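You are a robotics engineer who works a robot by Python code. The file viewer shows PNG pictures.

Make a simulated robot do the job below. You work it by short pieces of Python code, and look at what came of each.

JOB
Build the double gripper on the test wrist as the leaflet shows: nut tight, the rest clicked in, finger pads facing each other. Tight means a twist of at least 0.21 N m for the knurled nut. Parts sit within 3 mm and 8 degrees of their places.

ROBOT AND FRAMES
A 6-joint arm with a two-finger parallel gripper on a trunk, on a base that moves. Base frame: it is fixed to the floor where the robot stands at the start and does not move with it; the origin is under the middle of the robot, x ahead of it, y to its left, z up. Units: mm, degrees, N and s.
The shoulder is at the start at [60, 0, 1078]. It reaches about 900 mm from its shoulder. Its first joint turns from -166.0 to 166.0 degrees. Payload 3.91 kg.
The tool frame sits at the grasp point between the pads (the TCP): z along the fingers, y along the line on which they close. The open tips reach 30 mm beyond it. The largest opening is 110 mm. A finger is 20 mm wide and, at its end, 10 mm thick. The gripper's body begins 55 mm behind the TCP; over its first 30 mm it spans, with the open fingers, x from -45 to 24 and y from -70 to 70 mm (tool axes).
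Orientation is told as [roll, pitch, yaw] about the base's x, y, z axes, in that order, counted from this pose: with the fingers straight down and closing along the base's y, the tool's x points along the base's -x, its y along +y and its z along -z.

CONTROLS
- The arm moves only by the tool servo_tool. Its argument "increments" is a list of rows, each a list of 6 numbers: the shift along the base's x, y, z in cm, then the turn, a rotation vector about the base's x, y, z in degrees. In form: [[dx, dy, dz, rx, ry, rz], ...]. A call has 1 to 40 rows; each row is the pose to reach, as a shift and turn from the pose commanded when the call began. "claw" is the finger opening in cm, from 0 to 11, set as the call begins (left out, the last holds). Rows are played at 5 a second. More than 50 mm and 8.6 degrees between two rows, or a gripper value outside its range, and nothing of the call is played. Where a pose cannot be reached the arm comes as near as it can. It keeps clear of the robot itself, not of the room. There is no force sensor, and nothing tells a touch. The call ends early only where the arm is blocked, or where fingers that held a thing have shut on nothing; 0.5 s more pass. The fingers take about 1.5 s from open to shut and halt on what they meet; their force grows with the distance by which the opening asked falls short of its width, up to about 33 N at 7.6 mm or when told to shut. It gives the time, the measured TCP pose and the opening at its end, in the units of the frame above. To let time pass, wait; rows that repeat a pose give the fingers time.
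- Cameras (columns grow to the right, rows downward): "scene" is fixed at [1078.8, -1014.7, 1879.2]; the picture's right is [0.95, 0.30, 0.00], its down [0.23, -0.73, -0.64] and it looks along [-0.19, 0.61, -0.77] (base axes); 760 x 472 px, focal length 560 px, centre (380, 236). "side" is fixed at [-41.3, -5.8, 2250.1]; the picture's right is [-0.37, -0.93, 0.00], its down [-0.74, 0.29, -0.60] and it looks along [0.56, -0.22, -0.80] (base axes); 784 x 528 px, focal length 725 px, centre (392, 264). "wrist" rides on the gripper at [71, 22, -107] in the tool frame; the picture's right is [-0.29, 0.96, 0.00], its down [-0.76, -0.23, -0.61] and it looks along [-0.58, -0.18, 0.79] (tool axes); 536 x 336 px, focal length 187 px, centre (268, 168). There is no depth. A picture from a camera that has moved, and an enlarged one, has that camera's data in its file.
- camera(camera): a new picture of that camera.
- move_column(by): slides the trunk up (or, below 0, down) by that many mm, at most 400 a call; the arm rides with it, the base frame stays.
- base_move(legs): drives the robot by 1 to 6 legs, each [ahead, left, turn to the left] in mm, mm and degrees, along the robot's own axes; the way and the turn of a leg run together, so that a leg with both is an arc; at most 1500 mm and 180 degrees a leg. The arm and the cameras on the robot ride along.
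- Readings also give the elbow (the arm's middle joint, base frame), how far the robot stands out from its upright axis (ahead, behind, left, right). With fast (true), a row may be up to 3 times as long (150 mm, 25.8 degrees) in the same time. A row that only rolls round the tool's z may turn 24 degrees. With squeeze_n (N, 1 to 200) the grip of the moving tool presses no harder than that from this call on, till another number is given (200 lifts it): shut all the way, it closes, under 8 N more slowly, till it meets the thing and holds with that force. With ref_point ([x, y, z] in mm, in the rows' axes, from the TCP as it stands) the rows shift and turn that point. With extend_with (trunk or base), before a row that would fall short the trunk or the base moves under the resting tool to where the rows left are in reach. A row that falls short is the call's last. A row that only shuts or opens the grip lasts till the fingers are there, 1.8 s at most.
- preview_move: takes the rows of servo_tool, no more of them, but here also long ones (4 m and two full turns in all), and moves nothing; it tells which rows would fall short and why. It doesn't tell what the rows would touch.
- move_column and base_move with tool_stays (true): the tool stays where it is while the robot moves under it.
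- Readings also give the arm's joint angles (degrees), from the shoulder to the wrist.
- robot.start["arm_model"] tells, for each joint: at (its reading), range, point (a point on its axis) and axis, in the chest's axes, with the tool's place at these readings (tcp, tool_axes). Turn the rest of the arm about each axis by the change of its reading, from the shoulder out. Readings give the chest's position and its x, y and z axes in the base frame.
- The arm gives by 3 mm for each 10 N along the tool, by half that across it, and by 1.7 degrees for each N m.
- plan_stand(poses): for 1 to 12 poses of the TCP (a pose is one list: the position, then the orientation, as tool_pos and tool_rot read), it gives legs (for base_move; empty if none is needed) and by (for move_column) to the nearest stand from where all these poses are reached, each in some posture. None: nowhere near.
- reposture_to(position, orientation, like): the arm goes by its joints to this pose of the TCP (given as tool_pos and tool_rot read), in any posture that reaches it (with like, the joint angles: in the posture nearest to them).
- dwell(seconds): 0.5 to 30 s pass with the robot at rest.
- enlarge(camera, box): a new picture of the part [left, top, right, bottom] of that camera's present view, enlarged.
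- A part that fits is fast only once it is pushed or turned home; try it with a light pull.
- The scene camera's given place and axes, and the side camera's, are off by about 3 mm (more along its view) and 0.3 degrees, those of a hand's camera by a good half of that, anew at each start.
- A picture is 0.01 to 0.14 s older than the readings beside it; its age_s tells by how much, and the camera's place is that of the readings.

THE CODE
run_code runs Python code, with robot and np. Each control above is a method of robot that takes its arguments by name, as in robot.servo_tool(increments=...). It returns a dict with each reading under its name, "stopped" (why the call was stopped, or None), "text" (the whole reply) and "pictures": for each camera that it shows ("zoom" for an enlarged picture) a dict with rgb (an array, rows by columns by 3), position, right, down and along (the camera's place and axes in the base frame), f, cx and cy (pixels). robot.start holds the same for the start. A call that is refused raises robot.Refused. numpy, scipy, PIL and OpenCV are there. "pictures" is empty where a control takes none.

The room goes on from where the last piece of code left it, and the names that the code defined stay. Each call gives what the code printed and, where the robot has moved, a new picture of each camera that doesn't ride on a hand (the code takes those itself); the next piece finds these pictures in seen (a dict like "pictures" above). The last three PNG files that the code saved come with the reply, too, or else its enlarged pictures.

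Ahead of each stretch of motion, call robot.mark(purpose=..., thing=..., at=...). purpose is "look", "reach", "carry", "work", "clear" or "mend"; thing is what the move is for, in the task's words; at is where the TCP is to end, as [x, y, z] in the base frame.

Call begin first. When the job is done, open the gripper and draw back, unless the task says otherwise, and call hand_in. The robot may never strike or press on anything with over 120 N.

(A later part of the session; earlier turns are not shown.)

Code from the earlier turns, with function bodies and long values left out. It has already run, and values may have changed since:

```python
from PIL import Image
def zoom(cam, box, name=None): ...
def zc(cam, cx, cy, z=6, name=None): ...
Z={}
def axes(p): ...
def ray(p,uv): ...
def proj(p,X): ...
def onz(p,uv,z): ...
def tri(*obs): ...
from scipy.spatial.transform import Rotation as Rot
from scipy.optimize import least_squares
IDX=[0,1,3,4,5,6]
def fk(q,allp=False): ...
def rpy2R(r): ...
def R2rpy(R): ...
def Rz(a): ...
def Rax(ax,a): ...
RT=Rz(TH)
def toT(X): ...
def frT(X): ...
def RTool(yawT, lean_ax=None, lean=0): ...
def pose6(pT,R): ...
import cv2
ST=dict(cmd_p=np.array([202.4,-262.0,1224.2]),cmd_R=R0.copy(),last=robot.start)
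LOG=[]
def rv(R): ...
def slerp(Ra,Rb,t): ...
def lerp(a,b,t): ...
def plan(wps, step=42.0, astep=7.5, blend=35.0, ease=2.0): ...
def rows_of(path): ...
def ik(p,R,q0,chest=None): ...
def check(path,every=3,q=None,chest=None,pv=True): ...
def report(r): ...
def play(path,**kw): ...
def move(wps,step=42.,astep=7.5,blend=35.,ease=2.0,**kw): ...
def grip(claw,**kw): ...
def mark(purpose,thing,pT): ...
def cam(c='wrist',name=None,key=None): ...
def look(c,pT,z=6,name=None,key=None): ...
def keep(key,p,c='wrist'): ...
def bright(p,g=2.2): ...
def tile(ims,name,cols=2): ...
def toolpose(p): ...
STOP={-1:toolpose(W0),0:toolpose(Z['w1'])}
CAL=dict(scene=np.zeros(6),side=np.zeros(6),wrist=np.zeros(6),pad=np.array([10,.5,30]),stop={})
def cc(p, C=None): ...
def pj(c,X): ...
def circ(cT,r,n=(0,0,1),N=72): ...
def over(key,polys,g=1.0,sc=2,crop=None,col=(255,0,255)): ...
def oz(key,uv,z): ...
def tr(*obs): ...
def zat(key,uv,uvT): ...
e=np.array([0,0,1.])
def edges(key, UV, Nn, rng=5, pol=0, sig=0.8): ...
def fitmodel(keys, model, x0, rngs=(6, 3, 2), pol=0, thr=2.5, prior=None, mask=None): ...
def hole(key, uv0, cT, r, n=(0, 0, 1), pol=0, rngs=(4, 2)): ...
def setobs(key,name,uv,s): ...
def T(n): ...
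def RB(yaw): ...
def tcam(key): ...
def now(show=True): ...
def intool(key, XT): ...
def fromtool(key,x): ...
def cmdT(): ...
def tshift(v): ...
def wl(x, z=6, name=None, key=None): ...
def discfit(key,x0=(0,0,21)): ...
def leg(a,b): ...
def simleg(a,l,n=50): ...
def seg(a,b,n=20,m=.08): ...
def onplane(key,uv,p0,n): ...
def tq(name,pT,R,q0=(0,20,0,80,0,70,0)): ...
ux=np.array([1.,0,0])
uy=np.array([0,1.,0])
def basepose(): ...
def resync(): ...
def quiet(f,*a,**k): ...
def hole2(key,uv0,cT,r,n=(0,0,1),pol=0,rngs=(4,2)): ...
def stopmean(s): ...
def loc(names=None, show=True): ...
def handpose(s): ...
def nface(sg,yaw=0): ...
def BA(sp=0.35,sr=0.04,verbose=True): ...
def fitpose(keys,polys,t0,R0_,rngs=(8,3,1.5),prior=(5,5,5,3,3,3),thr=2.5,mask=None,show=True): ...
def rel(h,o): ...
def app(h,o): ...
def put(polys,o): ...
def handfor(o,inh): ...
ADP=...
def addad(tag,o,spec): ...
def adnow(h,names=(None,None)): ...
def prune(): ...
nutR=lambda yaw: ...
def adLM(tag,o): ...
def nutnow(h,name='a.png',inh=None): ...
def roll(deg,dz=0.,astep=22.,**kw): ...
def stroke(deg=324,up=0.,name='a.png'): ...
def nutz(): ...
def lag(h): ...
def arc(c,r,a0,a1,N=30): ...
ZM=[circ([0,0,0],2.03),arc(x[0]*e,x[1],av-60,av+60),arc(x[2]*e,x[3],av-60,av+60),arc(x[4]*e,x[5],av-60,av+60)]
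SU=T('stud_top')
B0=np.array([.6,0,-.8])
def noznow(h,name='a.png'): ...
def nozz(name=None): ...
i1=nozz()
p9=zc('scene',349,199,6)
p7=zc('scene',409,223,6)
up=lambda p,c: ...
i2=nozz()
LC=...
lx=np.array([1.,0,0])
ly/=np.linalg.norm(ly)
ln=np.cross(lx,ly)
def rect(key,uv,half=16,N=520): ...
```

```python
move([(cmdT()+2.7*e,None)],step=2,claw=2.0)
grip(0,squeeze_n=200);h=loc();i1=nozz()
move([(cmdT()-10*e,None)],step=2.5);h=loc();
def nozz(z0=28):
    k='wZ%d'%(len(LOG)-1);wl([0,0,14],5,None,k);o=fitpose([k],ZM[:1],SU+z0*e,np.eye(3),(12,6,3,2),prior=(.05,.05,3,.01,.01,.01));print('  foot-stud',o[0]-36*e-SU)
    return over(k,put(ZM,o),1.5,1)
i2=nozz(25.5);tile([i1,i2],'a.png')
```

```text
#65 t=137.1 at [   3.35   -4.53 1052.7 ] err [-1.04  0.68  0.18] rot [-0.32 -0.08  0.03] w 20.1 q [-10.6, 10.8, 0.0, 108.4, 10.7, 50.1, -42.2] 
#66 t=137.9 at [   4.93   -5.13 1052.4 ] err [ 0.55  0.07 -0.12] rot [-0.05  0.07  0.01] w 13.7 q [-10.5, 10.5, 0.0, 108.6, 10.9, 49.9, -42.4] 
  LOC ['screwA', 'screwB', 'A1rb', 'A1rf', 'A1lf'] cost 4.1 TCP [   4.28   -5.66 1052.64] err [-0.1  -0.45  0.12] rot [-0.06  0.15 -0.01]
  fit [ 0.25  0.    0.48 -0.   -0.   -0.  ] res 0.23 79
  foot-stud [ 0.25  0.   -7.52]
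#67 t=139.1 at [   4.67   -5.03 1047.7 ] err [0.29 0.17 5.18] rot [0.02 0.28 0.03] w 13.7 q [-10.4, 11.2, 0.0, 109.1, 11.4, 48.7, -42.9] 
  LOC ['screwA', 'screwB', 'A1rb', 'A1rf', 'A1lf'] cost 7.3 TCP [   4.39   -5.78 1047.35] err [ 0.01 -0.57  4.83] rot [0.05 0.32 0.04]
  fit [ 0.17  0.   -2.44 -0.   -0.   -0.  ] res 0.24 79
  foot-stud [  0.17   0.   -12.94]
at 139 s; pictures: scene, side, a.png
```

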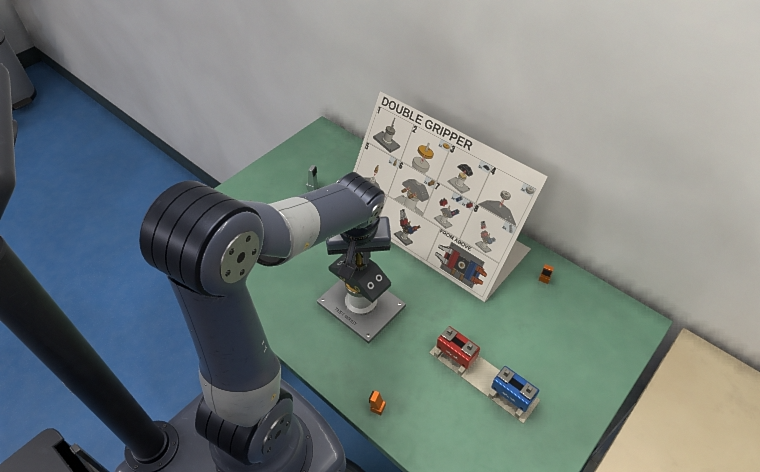

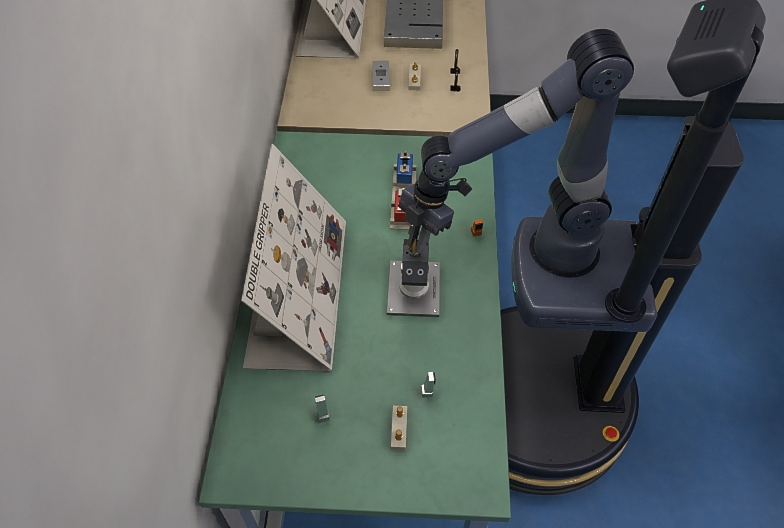

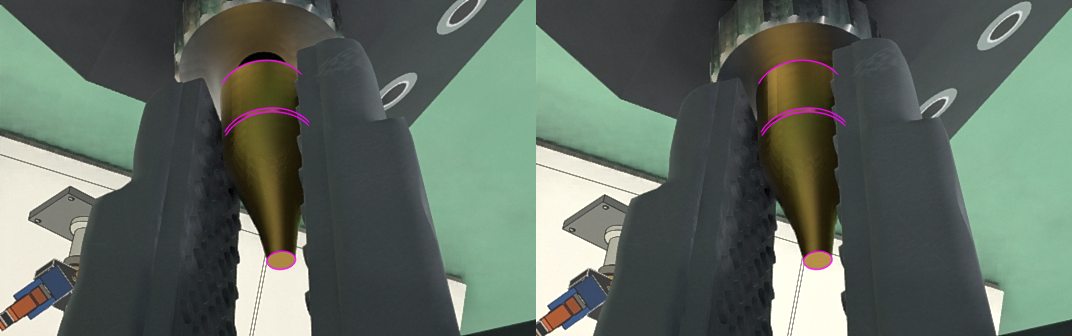

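```python
move([(cmdT()-1.8*e,None)],step=2.5);h=loc();i1=nozz(23)
err=(h[0]-cmdT())[2]
move([(cmdT()+(err+2.6)*e,None)],step=4);h=loc();i2=nozz(23);tile([i1,i2],'a.png')
```

```text
#68 t=140.1 at [   5.04   -5.63 1046.8 ] err [ 0.66 -0.42  6.08] rot [ 0.3   0.29 -0.22] w 13.8 q [-10.5, 11.2, 0.0, 109.3, 11.3, 48.2, -42.7] 
  LOC ['screwA', 'screwB', 'A1rb', 'A1rf', 'A1lf'] cost 15.7 TCP [   4.29   -5.94 1046.3 ] err [-0.09 -0.73  5.58] rot [ 0.27  0.31 -0.19]
  fit [-0.05 -0.01 -0.05 -0.   -0.   -0.  ] res 0.05 79
  foot-stud [ -0.05  -0.01 -13.05]
#69 t=141.2 at [   5.01   -5.31 1046.9 ] err [ 0.63 -0.11 -2.  ] rot [-0.39 -0.02  0.16] w 13.7 q [-10.5, 11.3, 0.0, 108.9, 11.1, 49.1, -42.6] 
  LOC ['screwA', 'screwB', 'A1rb', 'A1rf', 'A1lf'] cost 10.3 TCP [   4.19   -5.53 1046.27] err [-0.19 -0.32 -2.63] rot [-0.33  0.09  0.07]
  fit [ 0.1   0.01  0.24 -0.   -0.    0.  ] res 0.22 79
  foot-stud [  0.1    0.01 -12.76]
at 141 s; pictures: scene, side, a.png
```

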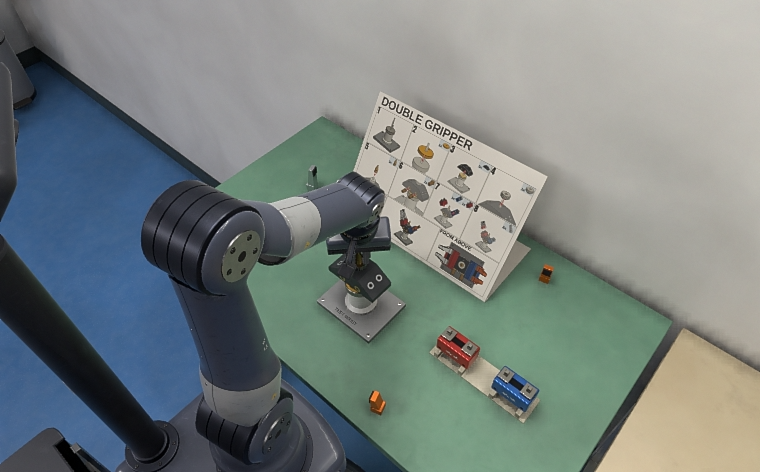

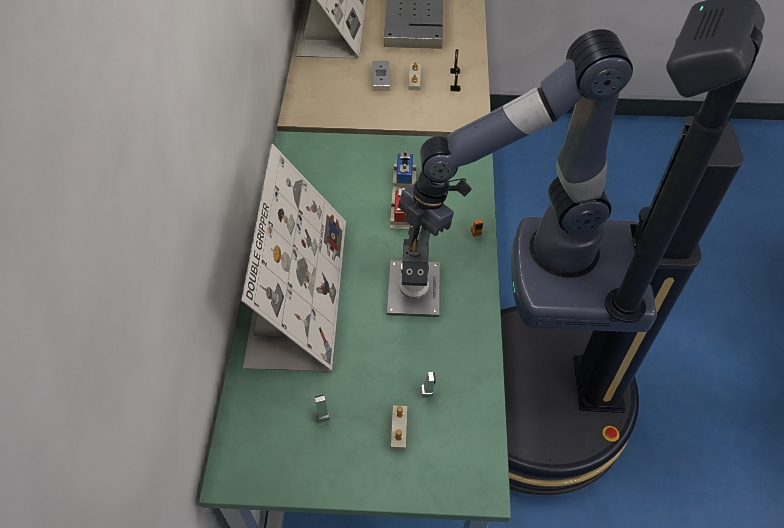

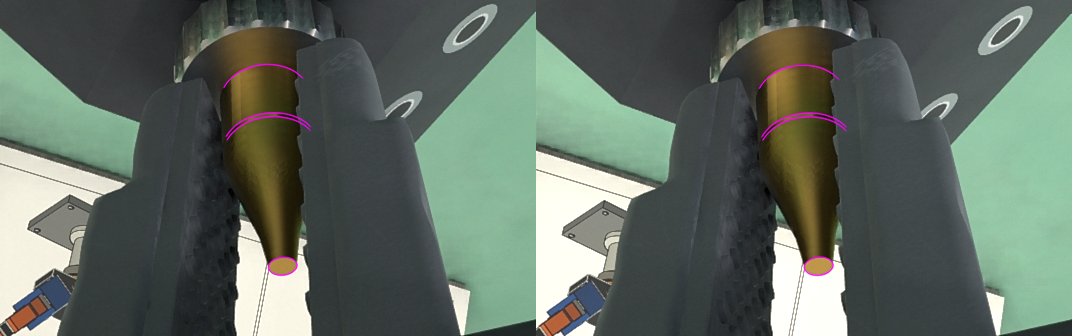

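```python
PA=np.array([T('A1'+n) for n in('p','rb','rf','lb','lf')]);PM=np.array([ADP[n][0] for n in('p','rb','rf','lb','lf')],float)
def kabsch(PM,PA):
    R=Rot.align_vectors(PA-PA.mean(0),PM-PM.mean(0))[0].as_matrix();return PA.mean(0)-R@PM.mean(0),R
oA=kabsch(PM,PA);print(oA[0],rv(oA[1]))
oA0=kabsch(PM,np.array([T(n) for n in('ad_p','ad_h4','ad_h3','ad_h2','ad_h1')]))
def pm(x,k):
    return put([circ([sg*x[0],x[1],x[2]],r_,uy) for sg in(-1,1) for r_ in (x[3],)],oA0 if k=='w4_ad' else oA)
x=fitmodel(['w4_ad','s56','s25'],pm,[20,-27.5,-28.5,7],(5,3,1.5));print(x);PORT=x[0]
S1=np.array([-375.3,17.9,903]);S2=np.array([-325.2,17.9,903])
def hexa(c,r,a0=0): 
    t=np.radians(a0+60*np.arange(7));return np.array(c,float)+r*np.c_[np.cos(t),np.sin(t),0*t]
M=[]
for s in(S1,S2): M+=[circ(s,4.5),circ(s-2*e,6.5),circ(s-24*e,6.5),hexa(s-24*e,8.1,30),hexa(s-28*e,8.1,30)]
keep('lf6',zc('scene',412,196,6),'scene');keep('lfa',zc('scene',457,272,6),'scene')
tile([over('s_sil',M,1.3,2,(230,100,480,330)),over('w4_sil',M,1.3,2,(170,60,420,310)),over('d_ad',M,1.3,2,(50,270,300,520)),over('w4_ad',pm(PORT,'w4_ad'),1.5,2,(0,50,250,300)),rect('lf6',(380,215),32,500),rect('lfa',(380,240),22,500)],'a.png',3)
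```

```text
[ -0.75  -1.67 998.14] [-0.02 -0.02 -0.15]
(array([ 19.99, -28.22, -27.37,   7.51]), 0.3338537366020935, 438)
at 141 s; pictures: a.png
```

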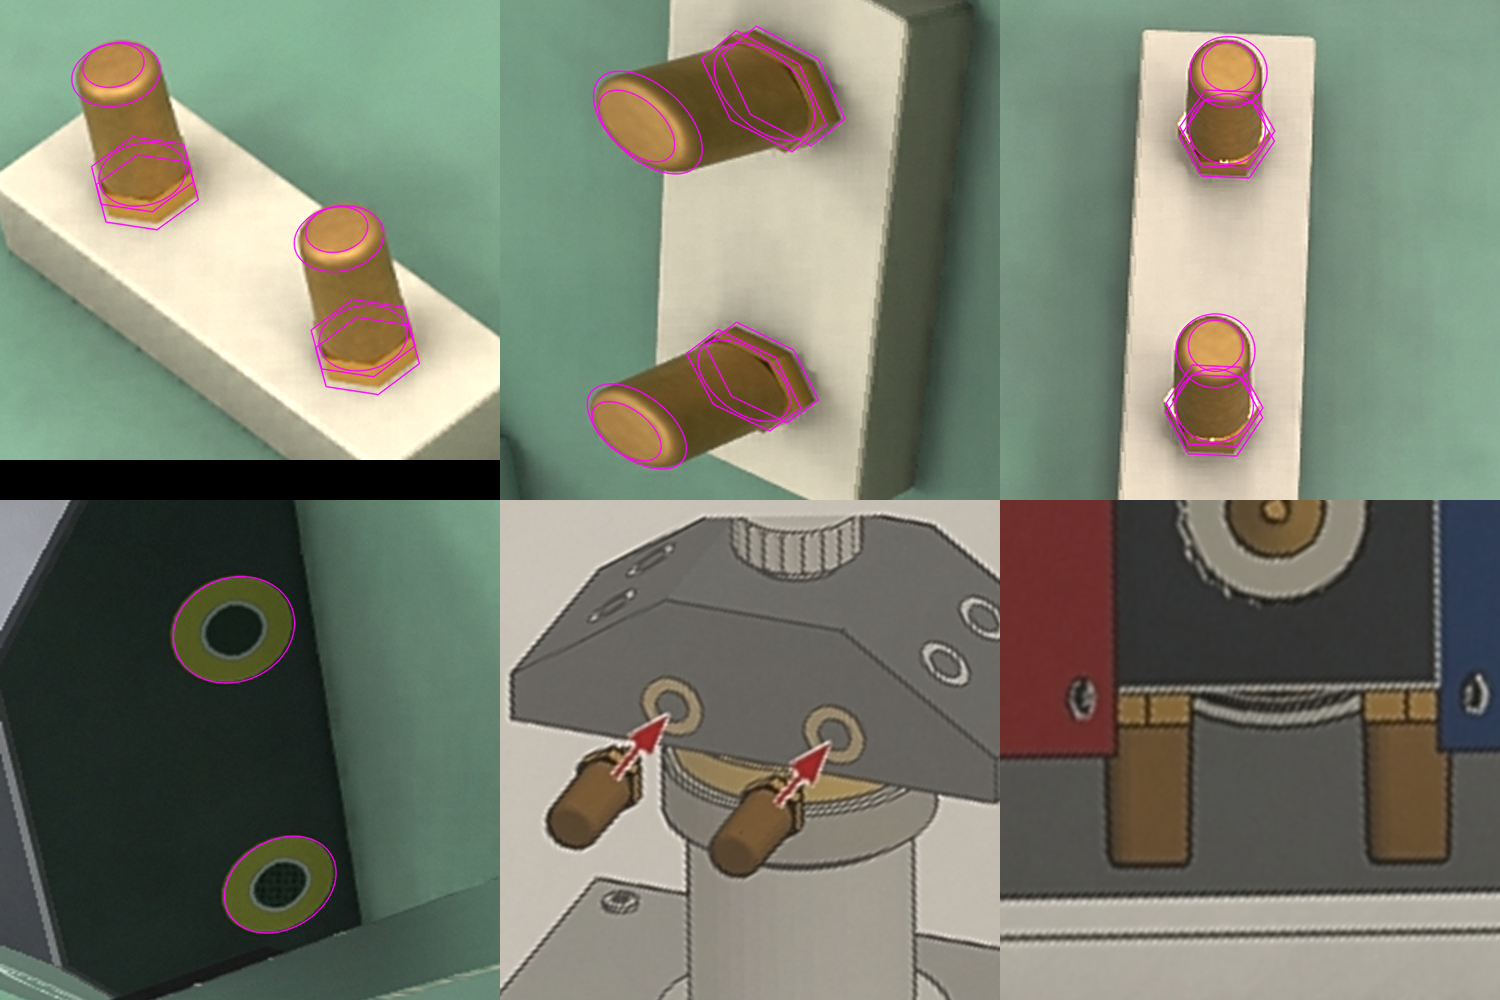

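```python
def boxpts(lo,hi,o=None,d=4):
    ax=[np.linspace(a,b,max(2,int((b-a)/d)+1)) for a,b in zip(lo,hi)];G=np.stack(np.meshgrid(*ax,indexing='ij'),-1).reshape(-1,3)
    G=G[np.any((G==np.array(lo))|(G==np.array(hi)),1)];return G if o is None else o[0]+G@o[1].T
def cylpts(c,r,z0,z1): return np.concatenate([circ([c[0],c[1],z],r,N=24) for z in np.linspace(z0,z1,max(2,int((z1-z0)/3)+1))])
G=boxpts([-60,-28,-39],[60,28,0],d=2);G[:,2]=np.minimum(G[:,2],-np.maximum(0,np.abs(G[:,0])-22)*.7)
WORLD={'adapter':oA[0]+G@oA[1].T,'wrist':cylpts(SU,31.5,870,959),'nut':cylpts(SU,15,1000,1012.6),'nozzle':np.r_[cylpts(SU,7.5,1013,1032),cylpts(SU,3,1032,1049.3)],
'g1':boxpts([-277,-55,860],[-252,-26,931]),'g2':boxpts([-347,160,860],[-314,191,931]),'s1':cylpts(S1,6.5,875,903),'s2':cylpts(S2,6.5,875,903),'block':boxpts([-396,3,860],[-305,33,875]),
'red':boxpts([186,14,875],[263,55,933]),'blue':boxpts([316,14,875],[393,55,933]),'o1':boxpts([160,-168,860],[195,-135,909]),'o2':boxpts([245,300,860],[280,335,909]),
'table':boxpts([-515,-199,859],[515,394,860],d=12),'leaf':np.array([LC['TL']+a*lx+b*ly for a in np.arange(0,421,10) for b in np.arange(0,301,10)])}
def handboxes(w):
    B={'body':([-45,-70,-85],[24,70,-55]),'body2':([-50,-62,-135],[32,62,-85]),'cam':([52,0,-140],[104,46,-92]),'wr':([-48,-48,-250],[48,48,-135])}
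    for s,n in((1,'f+'),(-1,'f-')):
        B[n]=([-10,min(s*w/2,s*(w/2+10)),8],[10,max(s*w/2,s*(w/2+10)),30]);B[n+'2']=([-11,min(s*w/2,s*(w/2+16)),-55],[11,max(s*w/2,s*(w/2+16)),8])
    return B
def clear(path,w,skip=(),held=None,lim=25):
    B=handboxes(w);best={}
    if held is not None: B['held']=held
    for i,(p,R) in enumerate(path):
        t=toT(p);Rt=RT.T@R
        for n,P in WORLD.items():
            if n in skip: continue
            X=(P-t)@Rt
            for b,(lo,hi) in B.items():
                d=np.linalg.norm(np.maximum(0,np.maximum(np.array(lo)-X,X-np.array(hi))),axis=1).min()
                if d<best.get(n,(lim,))[0]: best[n]=(round(float(d),1),b,i)
    print('  clearance',best)
BETA=40
RS=RTool(90,ux,BETA);RSt=RT.T@RS
def silgrip(S): return np.r_[S[:2],880.8]-RSt@np.array([10,0,30])
# silencer frame: origin on the axis at the hex's underside, z towards its round end
def port(sg): return oA[0]+oA[1]@np.array([20*sg,-28,-27.5])
SR=lambda spin: oA[1]@Rax(uy,spin)@Rax(ux,90)
for S_,sg,nm in((S1,1,'s1'),(S2,-1,'s2')):
    g=silgrip(S_);print(g,ik(frT(g),RS,[-60,50,0,70,-40,60,90])[0]);clear([(frT(g-RSt[:,2]*d),RS) for d in(0,10,30,60)],24,[nm])
    inh=rel((g,RSt),(np.r_[S_[:2],875.3],np.eye(3)))
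    for spin in(180,120,60,0,-60,-120):
        out=[]
        for d in(0,40):
            t,R=handfor((port(sg)-d*uy,SR(spin)),inh);q=ik(frT(t),RT@R,[-40,10,0,130,-90*np.sign(np.sin(np.radians(spin+1))),50,0])[0];out.append(np.round((q[IDX]+180)%360-180))
        print(spin,'z',R[:,2],'x',R[:,0],*out)
```

```text
[-375.3     6.28  910.21] [-64.68  56.24   0.    73.59 -54.68  45.43 103.05]
  clearance {'s2': (16.3, 'f-2', 0), 'block': (6.1, 'f+', 0), 'table': (20.8, 'f+', 0)}
180 z [ 0.    0.77 -0.64] x [0.   0.64 0.77] [ -32.   14.  145. -133.   34.  -20.] [ -42.   11.  150. -122.   38.  -21.]
120 z [ 0.56  0.76 -0.32] x [-0.66  0.64  0.38] [-58.  40. 130. -82.  72. -77.] [-67.  39. 133. -75.  73. -74.]
60 z [0.56 0.76 0.32] x [-0.66  0.64 -0.38] [ -58.   71.  120.  -82.  108. -102.] [-67.  73. 122. -73. 105. -99.]
0 z [0.   0.77 0.64] x [ 0.    0.64 -0.77] [ -32. -146. -141. -137.   37.  121.] [ -42. -139. -143. -134.   46.  114.]
-60 z [-0.55  0.77  0.32] x [ 0.67  0.64 -0.38] [ 19.  83. 133. 108. 126.  77.] [ 26.  90. 137.  94. 123.  63.]
-120 z [-0.55  0.77 -0.32] x [0.66 0.64 0.38] [ 19.  42. 148. 128.  77.  58.] [ 26.  49. 154. 122.  83.  46.]
[-325.2     6.28  910.21] [-62.13  51.52   0.    84.07 -60.55  40.75 108.7 ]
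  clearance {'g1': (6.0, 'body', 0), 's1': (16.3, 'f+2', 0), 'block': (6.1, 'f+', 0), 'table': (20.8, 'f+', 0)}
180 z [ 0.    0.77 -0.64] x [0.   0.64 0.77] [ -43.   17.  141. -117.   36.  -26.] [ -54.   14.  145. -107.   41.  -26.]
120 z [ 0.56  0.76 -0.32] x [-0.66  0.64  0.38] [-62.  41. 124. -77.  74. -82.] [-70.  40. 127. -70.  75. -79.]
60 z [0.56 0.76 0.32] x [-0.66  0.64 -0.38] [ -62.   70.  114.  -80.  108. -109.] [ -70.   71.  117.  -71.  107. -106.]
0 z [0.   0.77 0.64] x [ 0.    0.64 -0.77] [ -43.   90.  119. -109.  146. -143.] [ -54. -145. -141. -128.   52.  101.]
-60 z [-0.55  0.77  0.32] x [ 0.67  0.64 -0.38] [  2.  84. 134. 124. 136.  81.] [   2.   93.  137.  -69. -141. -115.]
-120 z [-0.55  0.77 -0.32] x [0.66 0.64 0.38] [  2.  43. 149. 144.  81.  59.] [  2.  52. 155. 144.  93.  50.]
at 141 s; pictures: none, as the robot has not moved
```

```python
mark('clear','brass nozzle',cmdT()+55*e)
move([(cmdT()-1.5*e,None)],claw=2.5)
g=silgrip(S1);mark('reach','first silencer',g);p=cmdT()
path=plan([(p+75*e,None),([-200,-30,1085],slerp(ST['cmd_R'],RS,.6)),(g-RSt[:,2]*70+45*e,RS),(g-RSt[:,2]*28,None)],blend=28);check(path,4);clear(path,25)
play(path);h=loc()
look('wrist',S1-12*e,5,'a.png','w71');look('wrist',S2-12*e,6,None,'w71b');look('scene',[0,0,990],6,'b.png','s71');look('side',[0,0,990],6,None,'d71');cam('wrist','c.png');
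```

```text
#70 t=142.8 at [   5.08   -4.74 1046.8 ] err [ 0.7   0.47 -0.6 ] rot [-0.46 -0.09  0.16] w 24.7 q [-10.5, 11.3, 0.0, 108.8, 11.0, 49.2, -42.6] 
0 [   4.   -5. 1061.] [-11.  10. 108.  10.  51. -42.] 
4 [ -97.  -17. 1104.] [-31.   6. 105.  -2.  47.  -1.] 
8 [-255.  -33. 1061.] [-58.  23.  96. -37.  44.  68.] 
12 [-375.  -25.  971.] [-68.  48.  76. -50.  51.  99.] 
14 [-375.  -12.  932.] [-66.  53.  75. -53.  47. 103.] 
every row is in reach
  clearance {'nut': (17.1, 'f+', 0), 'nozzle': (4.5, 'f+', 0), 's1': (11.2, 'f+', 14), 's2': (23.5, 'f-', 14)}
#71 t=146.9 at [-374.44  -12.05  932.2 ] err [ 0.86 -0.33  0.54] rot [-0.3   0.   -0.05] w 24.7 q [-66.4, 52.8, 0.0, 75.7, -53.0, 47.2, 102.4] 
  LOC [] cost 0.0 TCP [-374.87  -11.49  931.48] err [ 0.43  0.23 -0.18] rot [-0.2   0.02 -0.01]
at 147 s; pictures: scene, side, a.png, b.png, c.png
```

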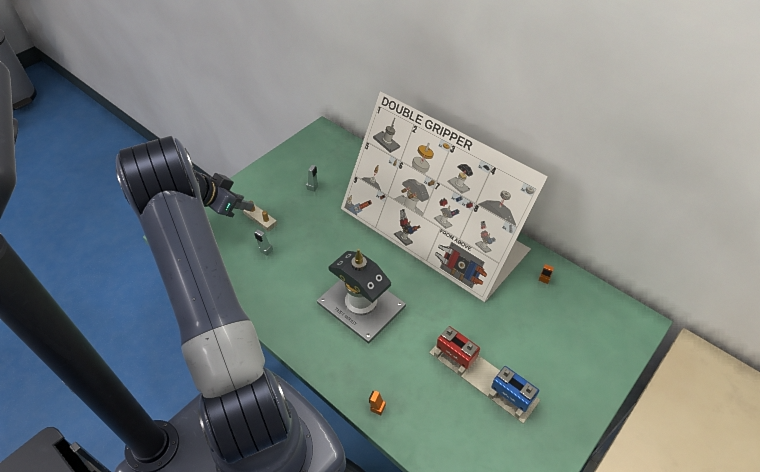

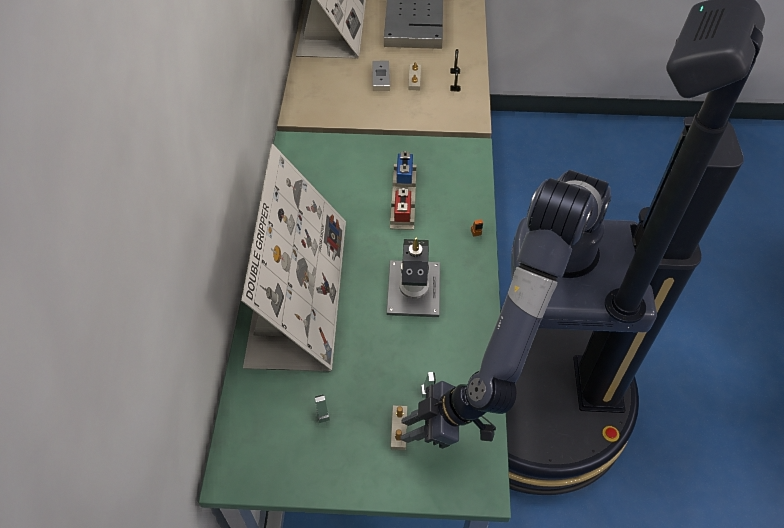

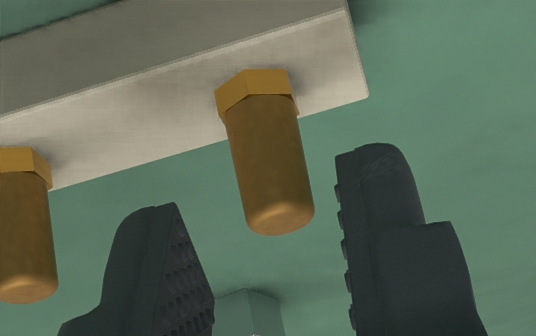

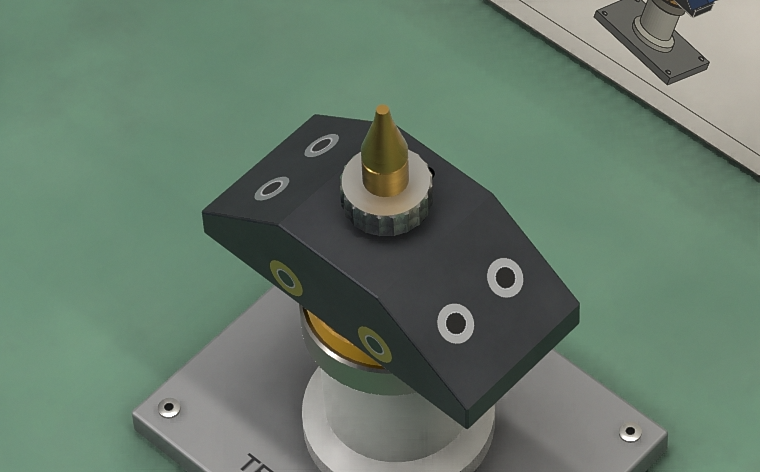

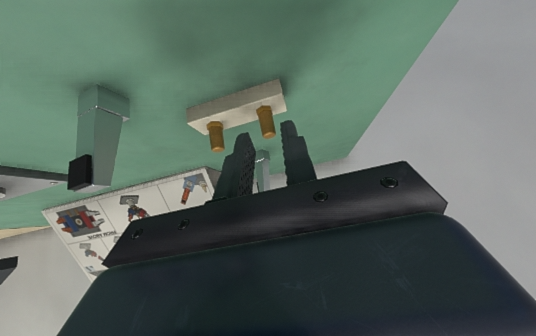

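```python
from scipy.spatial import ConvexHull
def boxv(lo,hi): return np.array([[x,y,z] for x in(lo[0],hi[0]) for y in(lo[1],hi[1]) for z in(lo[2],hi[2])],float)
def rev(prof,N=40): return np.concatenate([circ([0,0,z],r,N=N)[:-1] for r,z in prof])
def handocc(key):
    s=Z[key]['stop']
    if s not in STOP or s<0: return []
    w=LOG[s]['r']['gripper_width'];h=handpose(s)
    B=[boxv([-10.5,w/2-.3,-55],[10.5,w/2+17,30.5]),boxv([-10.5,-w/2-17,-55],[10.5,-w/2+.3,30.5]),boxv([-25,-70,-100],[25,70,-54])]
    if Z[key]['cam']!='wrist': B+=[boxv([52,0,-140],[104,46,-92]),boxv([-48,-62,-250],[40,62,-85])]
    return put(B,h)
def samples(key,solids,occ=(),px=4,sharp=25):
    c=cc(Z[key]);C=toT(c['position']);H=[ConvexHull(V) for V in solids];E=[h.equations for h in H]+[ConvexHull(V).equations for V in occ];out=[];off=0
    for si,(V,h) in enumerate(zip(solids,H)):
        fr=h.equations[:,:3]@C+h.equations[:,3]>0;L=[]
        for f,(tri_,nb) in enumerate(zip(h.simplices,h.neighbors)):
            for k in range(3):
                g=nb[k]
                if g<f: continue
                if fr[f]!=fr[g] or (fr[f] and h.equations[f,:3]@h.equations[g,:3]<np.cos(np.radians(sharp))):
                    i,j=tri_[(k+1)%3],tri_[(k+2)%3];U=pj(c,frT(V[[i,j]]));n=np.linalg.norm(U[0]-U[1])/px
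                    if n<.35: continue
                    n=max(1,min(int(n),80));L+=[(i,j,t) for t in (np.arange(n)+.5)/n]
        if L:
            L=np.array(L);I=L[:,0].astype(int);J=L[:,1].astype(int);X=V[I]+(V[J]-V[I])*L[:,2:];D=C-X;ok=np.ones(len(X),bool)
            for k,eq in enumerate(E):
                if k==si: continue
                a=X@eq[:,:3].T+eq[:,3]+.03;b=D@eq[:,:3].T
                with np.errstate(all='ignore'): t=-a/b
                t0=np.where(b<0,t,-np.inf).max(1);t1=np.where(b>0,t,np.inf).min(1);ok&=~((np.maximum(t0,0)<t1)&(t0<1))
            out.append(np.c_[I+off,J+off,L[:,2]][ok])
        off+=len(V)
    L=np.concatenate(out);return L[:,0].astype(int),L[:,1].astype(int),L[:,2:]
def fitsolid(keys,model,x0,prior,rngs=(6,3,1.5),thr=2.,occ=(),show=True,sharp=25):
    x=np.array(x0,float);cs={k:cc(Z[k]) for k in keys}
    for rng in rngs:
        D={}
        for k in keys:
            So=model(x,k);I,J,t=samples(k,So,list(occ)+handocc(k),sharp=sharp);V=frT(np.concatenate(So));U=pj(cs[k],V[I]+(V[J]-V[I])*t);tg=pj(cs[k],V[J])-pj(cs[k],V[I])
            Nn=np.c_[tg[:,1],-tg[:,0]];Nn/=np.linalg.norm(Nn,axis=1)[:,None]+1e-12
            if len(U)==0: continue
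            E,g=edges(k,U,Nn,rng);ok=g>thr;D[k]=(I[ok],J[ok],t[ok],E[ok],Nn[ok])
        def f(y):
            r=[]
            for k,(I,J,t,E,Nn) in D.items():
                V=frT(np.concatenate(model(y,k)));r.append(((pj(cs[k],V[I]+(V[J]-V[I])*t)-E)*Nn).sum(1))
            r=np.concatenate(r);fs=max(.5,rng/4);r=np.sign(r)*fs*np.sqrt(np.log1p((r/fs)**2))
            return np.r_[r,(y-np.array(x0))/prior]
        s=least_squares(f,x,x_scale='jac',max_nfev=25);x=s.x
    if show: print('  solid',x,'res %.2f'%np.median(np.abs(s.fun)),{k:len(v[0]) for k,v in D.items()})
    return x
def oversolid(key,solids,g=1.5,sc=2,crop=None,occ=(),sharp=25):
    p=Z[key];im=cv2.resize(bright(p,g),None,fx=sc,fy=sc,interpolation=cv2.INTER_CUBIC);I,J,t=samples(key,solids,list(occ)+handocc(key),px=3,sharp=sharp);V=frT(np.concatenate(solids))
    U=np.floor(pj(cc(p),V[I]+(V[J]-V[I])*t)*sc).astype(int);ok=(U[:,0]>=0)&(U[:,1]>=0)&(U[:,0]<im.shape[1])&(U[:,1]<im.shape[0])
    for u in U[ok]: cv2.circle(im,(int(u[0]),int(u[1])),1 if sc>1 else 0,(255,0,255),-1)
    return im if crop is None else im[crop[1]*sc:crop[3]*sc,crop[0]*sc:crop[2]*sc]
def dpose(o,x): return o[0]+x[:3],Rot.from_rotvec(np.radians(x[3:6])).as_matrix()@o[1]
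def solidpose(keys,solids,o,prior=(1,1,1,2,2,2),**k): return dpose(o,fitsolid(keys,lambda x,key:put(solids,dpose(o,x)),np.zeros(6),np.array(prior,float),**k))
def silm(s):
    L,r,rr,hh,hr=s
    return [rev([(r,hh)]+[(r-rr+rr*np.cos(a),L-rr+rr*np.sin(a)) for a in np.linspace(0,np.pi/2,6)]),np.r_[hexa([0,0,0],hr,30)[:6],hexa([0,0,hh],hr,30)[:6]]]
look('side',[-350,18,890],6,None,'d71s');look('wrist',[-264,-42,895],3,None,'w71_g1')
mm=lambda x,k:put(silm(x[5:]),(x[[0,1,4]],np.eye(3)))+put(silm(x[5:]),(x[[2,3,4]],np.eye(3)))
x=fitsolid(['w71','w71b','s_sil','d_ad','d71s','w4_sil'],mm,[-375.3,18,-325.2,18,875.8,27,6.4,2,5,8.05],np.ones(10)*2,(6,4,2,1.5))
SILM=silm(x[5:]);S1=x[[0,1,4]];S2=x[[2,3,4]];SILS=x[5:]
tile([oversolid('w71',mm(x,0),crop=(130,40,400,300)),oversolid('s_sil',mm(x,0),1.2,crop=(230,70,500,330)),oversolid('w4_sil',mm(x,0),1.2,crop=(150,60,420,320))],'a.png',3)
o=solidpose(['w71'],SILM,(S1,np.eye(3)),(1,1,1,.01,.01,.01))
```

```text
solid [-375.34   18.37 -325.68   18.52  876.41   27.1     6.39    3.24    4.76    7.78] res 0.40 {'w71': 263, 'w71b': 223, 's_sil': 211, 'd_ad': 178, 'd71s': 132, 'w4_sil': 237}
  solid [ 0.12  0.47 -0.16 -0.   -0.   -0.  ] res 0.26 {'w71': 170}
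at 147 s; pictures: a.png
```

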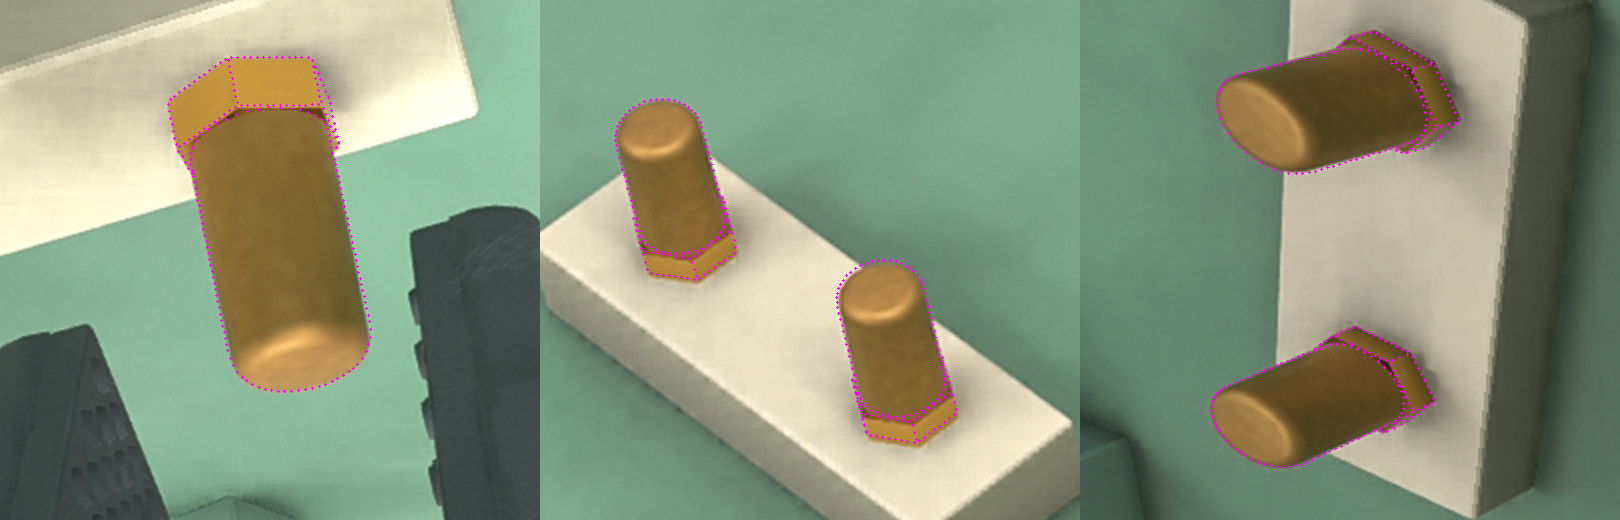

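```python
def silm(s):
    L,r,rr,hh,hr,r2=s
    return [rev([(r,hh)]+[(r2-rr+rr*np.cos(a),L-rr+rr*np.sin(a)) for a in np.linspace(0,np.pi/2,6)]),np.r_[hexa([0,0,0],hr,30)[:6],hexa([0,0,hh],hr,30)[:6]]]
def mm(x,k):
    d=x[11:14] if k[:3]=='w71' else 0
    return put(silm(x[5:11]),(x[[0,1,4]]+d,np.eye(3)))+put(silm(x[5:11]),(x[[2,3,4]]+d,np.eye(3)))
x=fitsolid(['w71','w71b','s_sil','d_ad','d71s','w4_sil'],mm,list(x[:5])+[27,6.5,2,5,7.6,6.1,0,0,0],np.r_[np.ones(11),.1,.1,.1],(3,2,1.5))
SILM=silm(x[5:11]);S1=x[[0,1,4]];S2=x[[2,3,4]];SILS=x[5:11];CAL['stop'][71][:3]-=RT@x[11:14];h=handpose(71)
def silgrip(S,Rt=None): return S+6.2*e-(RSt if Rt is None else Rt)@np.array([10,0,30])
g=silgrip(S1);err=h[0]-cmdT();print(err)
move([(g-err,None)],step=12,claw=2.1);h=loc()
wl([3,0,22],6,None,'w72');o=solidpose(['w72'],SILM,(S1,np.eye(3)),(.3,.3,.3,.01,.01,.01),rngs=(10,5,2,1.5));r_=rel(h,o);f_=r_[0]+6.2*r_[1][:,2];print(f_)
if np.abs(f_-[10,0,30]).max()<1.3:
    grip(0,squeeze_n=200);h=loc();wl([3,0,22],6,None,'w73');o=solidpose(['w73'],SILM,(S1,np.eye(3)),(.3,.3,.3,1,1,1),rngs=(10,5,2,1.5));SH=rel(h,o);print(SH[0],rv(o[1]))
    mark('carry','first silencer',port(1)+[-20,-25,10])
    move([(cmdT()+26*e,None)],step=8);h=loc();wl([6,0,26],5.5,None,'w74');o=solidpose(['w74'],SILM,app(h,SH),(.3,.3,.3,1,1,1),rngs=(8,4,2,1.5));SH=rel(h,o);print(SH[0],rv(o[1]))
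    tile([bright(Z['w72'],1.5),bright(Z['w73'],1.5),oversolid('w74',put(SILM,o),sc=1)],'a.png',3)
```

```text
solid [-375.28   18.29 -325.53   18.43  875.91   26.75    6.59    1.85    4.9     7.78    6.14    0.      0.41    0.31] res 0.24 {'w71': 267, 'w71b': 225, 's_sil': 204, 'd_ad': 180, 'd71s': 133, 'w4_sil': 238}
[ 0.43 -0.18 -0.49]
#72 t=148.5 at [-374.76    6.99  911.7 ] err [ 0.96  0.14 -0.3 ] rot [-0.2  -0.08 -0.11] w 20.8 q [-64.5, 56.0, 0.0, 73.7, -54.2, 45.4, 102.4] 
  LOC [] cost 0.0 TCP [-375.07    6.55  911.42] err [ 0.65 -0.3  -0.59] rot [-0.18 -0.08 -0.09]
  solid [ 0.03 -0.29  0.55  0.    0.   -0.  ] res 0.23 {'w72': 226}
[ 9.62  0.25 29.42]
#73 t=149.1 at [-375.01    6.33  911.8 ] err [ 0.7  -0.52 -0.2 ] rot [ 0.1   0.23 -0.06] w 11.5 q [-64.6, 55.9, 0.0, 73.9, -54.9, 45.2, 103.3] 
  LOC [] cost 0.0 TCP [-374.85    6.15  911.4 ] err [ 0.86 -0.7  -0.6 ] rot [ 0.14  0.22 -0.06]
  solid [ 0.31 -0.32  0.48 -0.63  0.24  0.13] res 0.26 {'w73': 127}
[13.53  0.   34.39] [-0.63  0.24  0.13]
#74 t=150.7 at [-374.21    6.25  937.5 ] err [ 1.51 -0.6  -0.5 ] rot [0.2  0.23 0.04] w 11.5 q [-64.6, 52.9, 0.0, 74.1, -52.7, 46.9, 100.1] 
  LOC [] cost 0.0 TCP [-374.18    5.63  937.21] err [ 1.53 -1.22 -0.79] rot [ 0.2   0.25 -0.01]
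  solid [-0.04 -0.19  0.12  0.21  0.02  0.03] res 0.24 {'w74': 119}
[13.59  0.04 34.18] [-0.36  0.28  0.21]
at 151 s; pictures: scene, side, a.png
```

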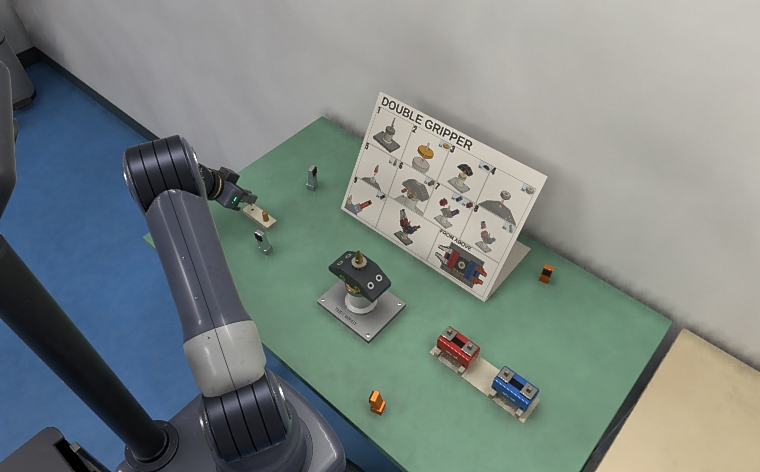

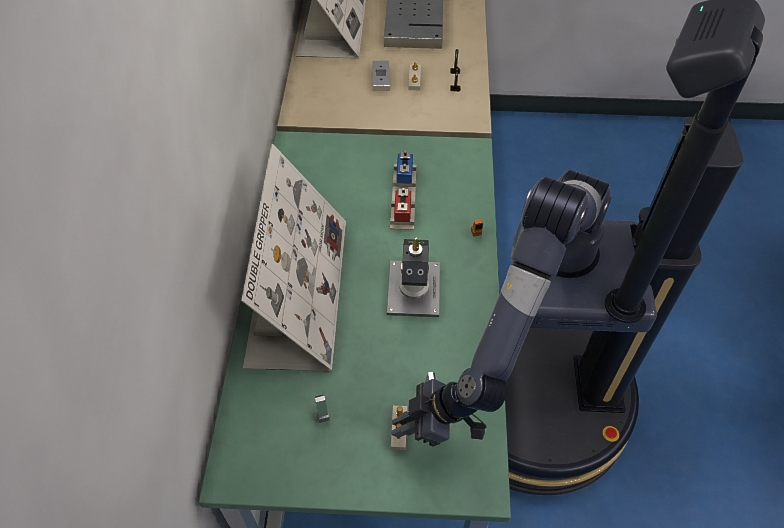

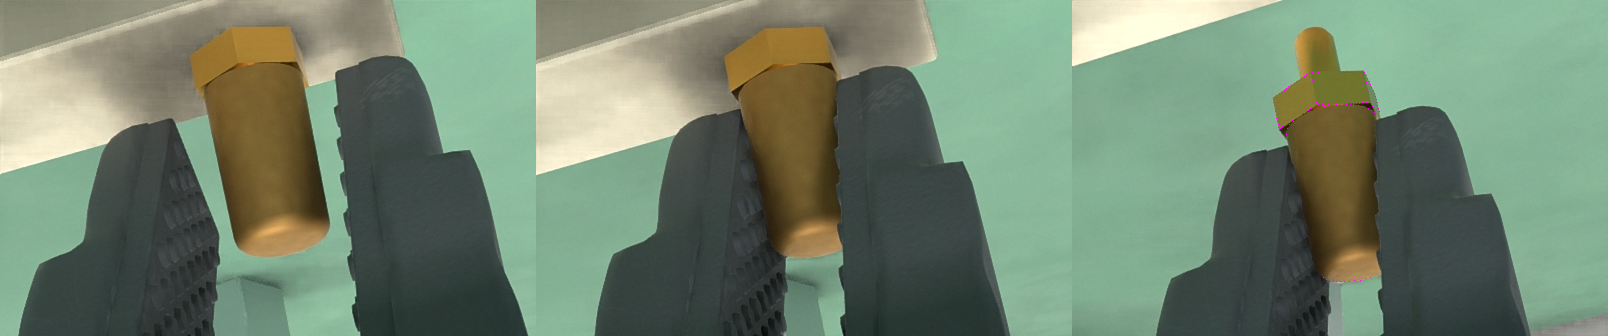

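```python
stem=lambda s:[rev([(s[0],0),(s[0],-s[1]+s[2]),(s[0]-s[3],-s[1])])]
s=fitsolid(['w74'],lambda x,k:put(SILM+stem(x),o),[3,10,1.2,.8],np.array([.5,2,.5,.5]),(10,5,2,1.5));SILF=SILM+stem(s);STEM=s[1]
del WORLD['s1']
t,R=handfor((port(1)-(STEM+10)*uy,SR(120)),SH);t=t-B0;p=cmdT();Rc=ST['cmd_R'];Rg=RT@R
def via(Ra,Rb,rollsign,f):
    # swing the tool's axis the short way and roll about it the chosen way
    ax=np.cross(Ra[:,2],Rb[:,2]);an=np.degrees(np.arctan2(np.linalg.norm(ax),Ra[:,2]@Rb[:,2]));Sw=Rax(ax,an) if an>1e-6 else np.eye(3)
    ro=rv((Sw@Ra).T@Rb)[2]
    if ro*rollsign<0: ro+=360*rollsign
    return (Rax(ax,an*f) if an>1e-6 else np.eye(3))@Ra@Rz(ro*f)
path=plan([(p+[15,-10,75],via(Rc,Rg,1,.12)),([-190,-75,1040],via(Rc,Rg,1,.58)),(t+[0,-40,8],Rg),(t,None)],blend=40,astep=8.2,ease=2);check(path,4);clear(path,12,held=([0,-8,10],[24,8,44]),lim=40)
play(path);h=loc()
def silnow(h,sg,name='a.png',prior=(.3,.3,.3,1,1,1),o=None):
    k='wS%d'%(len(LOG)-1);wl([18,0,38],4.5,None,k);o=solidpose([k],SILF,o or app(h,SH),prior,rngs=(8,4,2,1.5),occ=[ADV])
    d=o[0]-STEM*o[1][:,2]-port(sg);print('  in hand',rel(h,o)[0],'axis',np.degrees(o[1][[0,2],2]),'tip-port',d)
    look('scene',port(sg),6,None,'sN');look('side',port(sg),6,None,'dN')
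    im=oversolid(k,put(SILF,o),1.5,2,occ=[ADV])
    for P in [circ(port(sg),7.5,uy)]: cv2.polylines(im,[np.round((pj(cc(Z[k]),frT(P))*2-.5)*16).astype(np.int32)],False,(0,255,255),1,cv2.LINE_AA,4)
    Image.fromarray(np.hstack([im,np.vstack([oversolid('sN',put(SILF,o),1.4,2,(246,152,514,320),[ADV]),oversolid('dN',put(SILF,o),1.4,2,(260,180,528,348),[ADV])])])).save(name)
    return o,d
ADV=put([np.array([[x,y,z] for y in(-28,28) for x,z in((-60,-39),(60,-39),(60,-26.6),(22,0),(-22,0),(-60,-26.6))],float)],oA)[0]
o,d=silnow(h,1)
```

```text
solid [ 2.89 10.1   0.85  1.04] res 0.24 {'w74': 169}
0 [-373.    5.  950.] [-65.  52.  74. -52.  49. 102.] 
4 [-320.  -20. 1019.] [-68.  41.  83. -57.  59. 134.] 
8 [-234.  -56. 1033.] [-71.  34.  98. -62.  67. 175.] BAD 0.0
9 [-213.  -65. 1036.] [-71.  32. 101. -62.  69. 184.] BAD 0.0
10 [-189.  -74. 1036.] [-72.  30. 105. -62.  71. 194.] BAD 0.0
11 [-164.  -81. 1032.] [-72.  29. 109. -64.  72. 205.] BAD 0.0
12 [-137.  -88. 1025.] [-72.  29. 114. -66.  72. 218.] BAD 0.0
13 [-110.  -95. 1018.] [-72.  29. 118. -67.  73. 230.] BAD 0.0
14 [ -83. -102. 1010.] [-73.  30. 122. -68.  74. 243.] BAD 0.0
15 [ -56. -109. 1003.] [-72.  31. 126. -69.  74. 255.] BAD 0.0
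16 [ -29. -115.  996.] [-72.  33. 130. -69.  74. 267.] BAD 0.0
17 [  -1. -118.  987.] [-70.  36. 133. -70.  74. 280.] BAD 0.0
18 [  8. -98. 980.] [-65.  38. 133. -75.  73. 284.] BAD 0.0
19 [  8. -85. 977.] [-62.  39. 131. -78.  73. 284.] BAD 0.0
would fall short: row 9, 10, 11, 12, 13, 14, 15, 16, 17, 18, 19, 20 (row 9: joint 6 at its end (1 is at the shoulder); short by 5.0 mm and 2.0 degrees; another posture of the arm reaches the last pose; with extend_with the robot looks for a place from which the rows are in reach)
  clearance {'s2': (31.1, 'f-', 0), 'block': (25.8, 'held', 0), 'adapter': (5.9, 'held', 19), 'wrist': (9.4, 'held', 19), 'nut': (33.3, 'held', 19)}
#75 t=153.0 at [-238.35  -55.03 1032.4 ] err [-246.55   29.58   54.97] rot [-41.17 -46.06  46.99] w 11.5 q [-70.5, 34.0, 0.0, 97.0, -62.0, 66.5, 172.6] 
  LOC ['screwA', 'screwC', 'screwD'] cost 3.7 TCP [-238.68  -55.14 1031.94] err [-246.88   29.47   54.51] rot [-41.11 -46.05  47.04]
  solid [-0.02  0.02 -0.05 -0.01 -0.15  0.03] res 0.23 {'wS75': 133}
  in hand [13.63  0.04 34.21] axis [19.59 45.84] tip-port [-263.86    3.99   25.74]
at 153 s; pictures: scene, side, a.png
```

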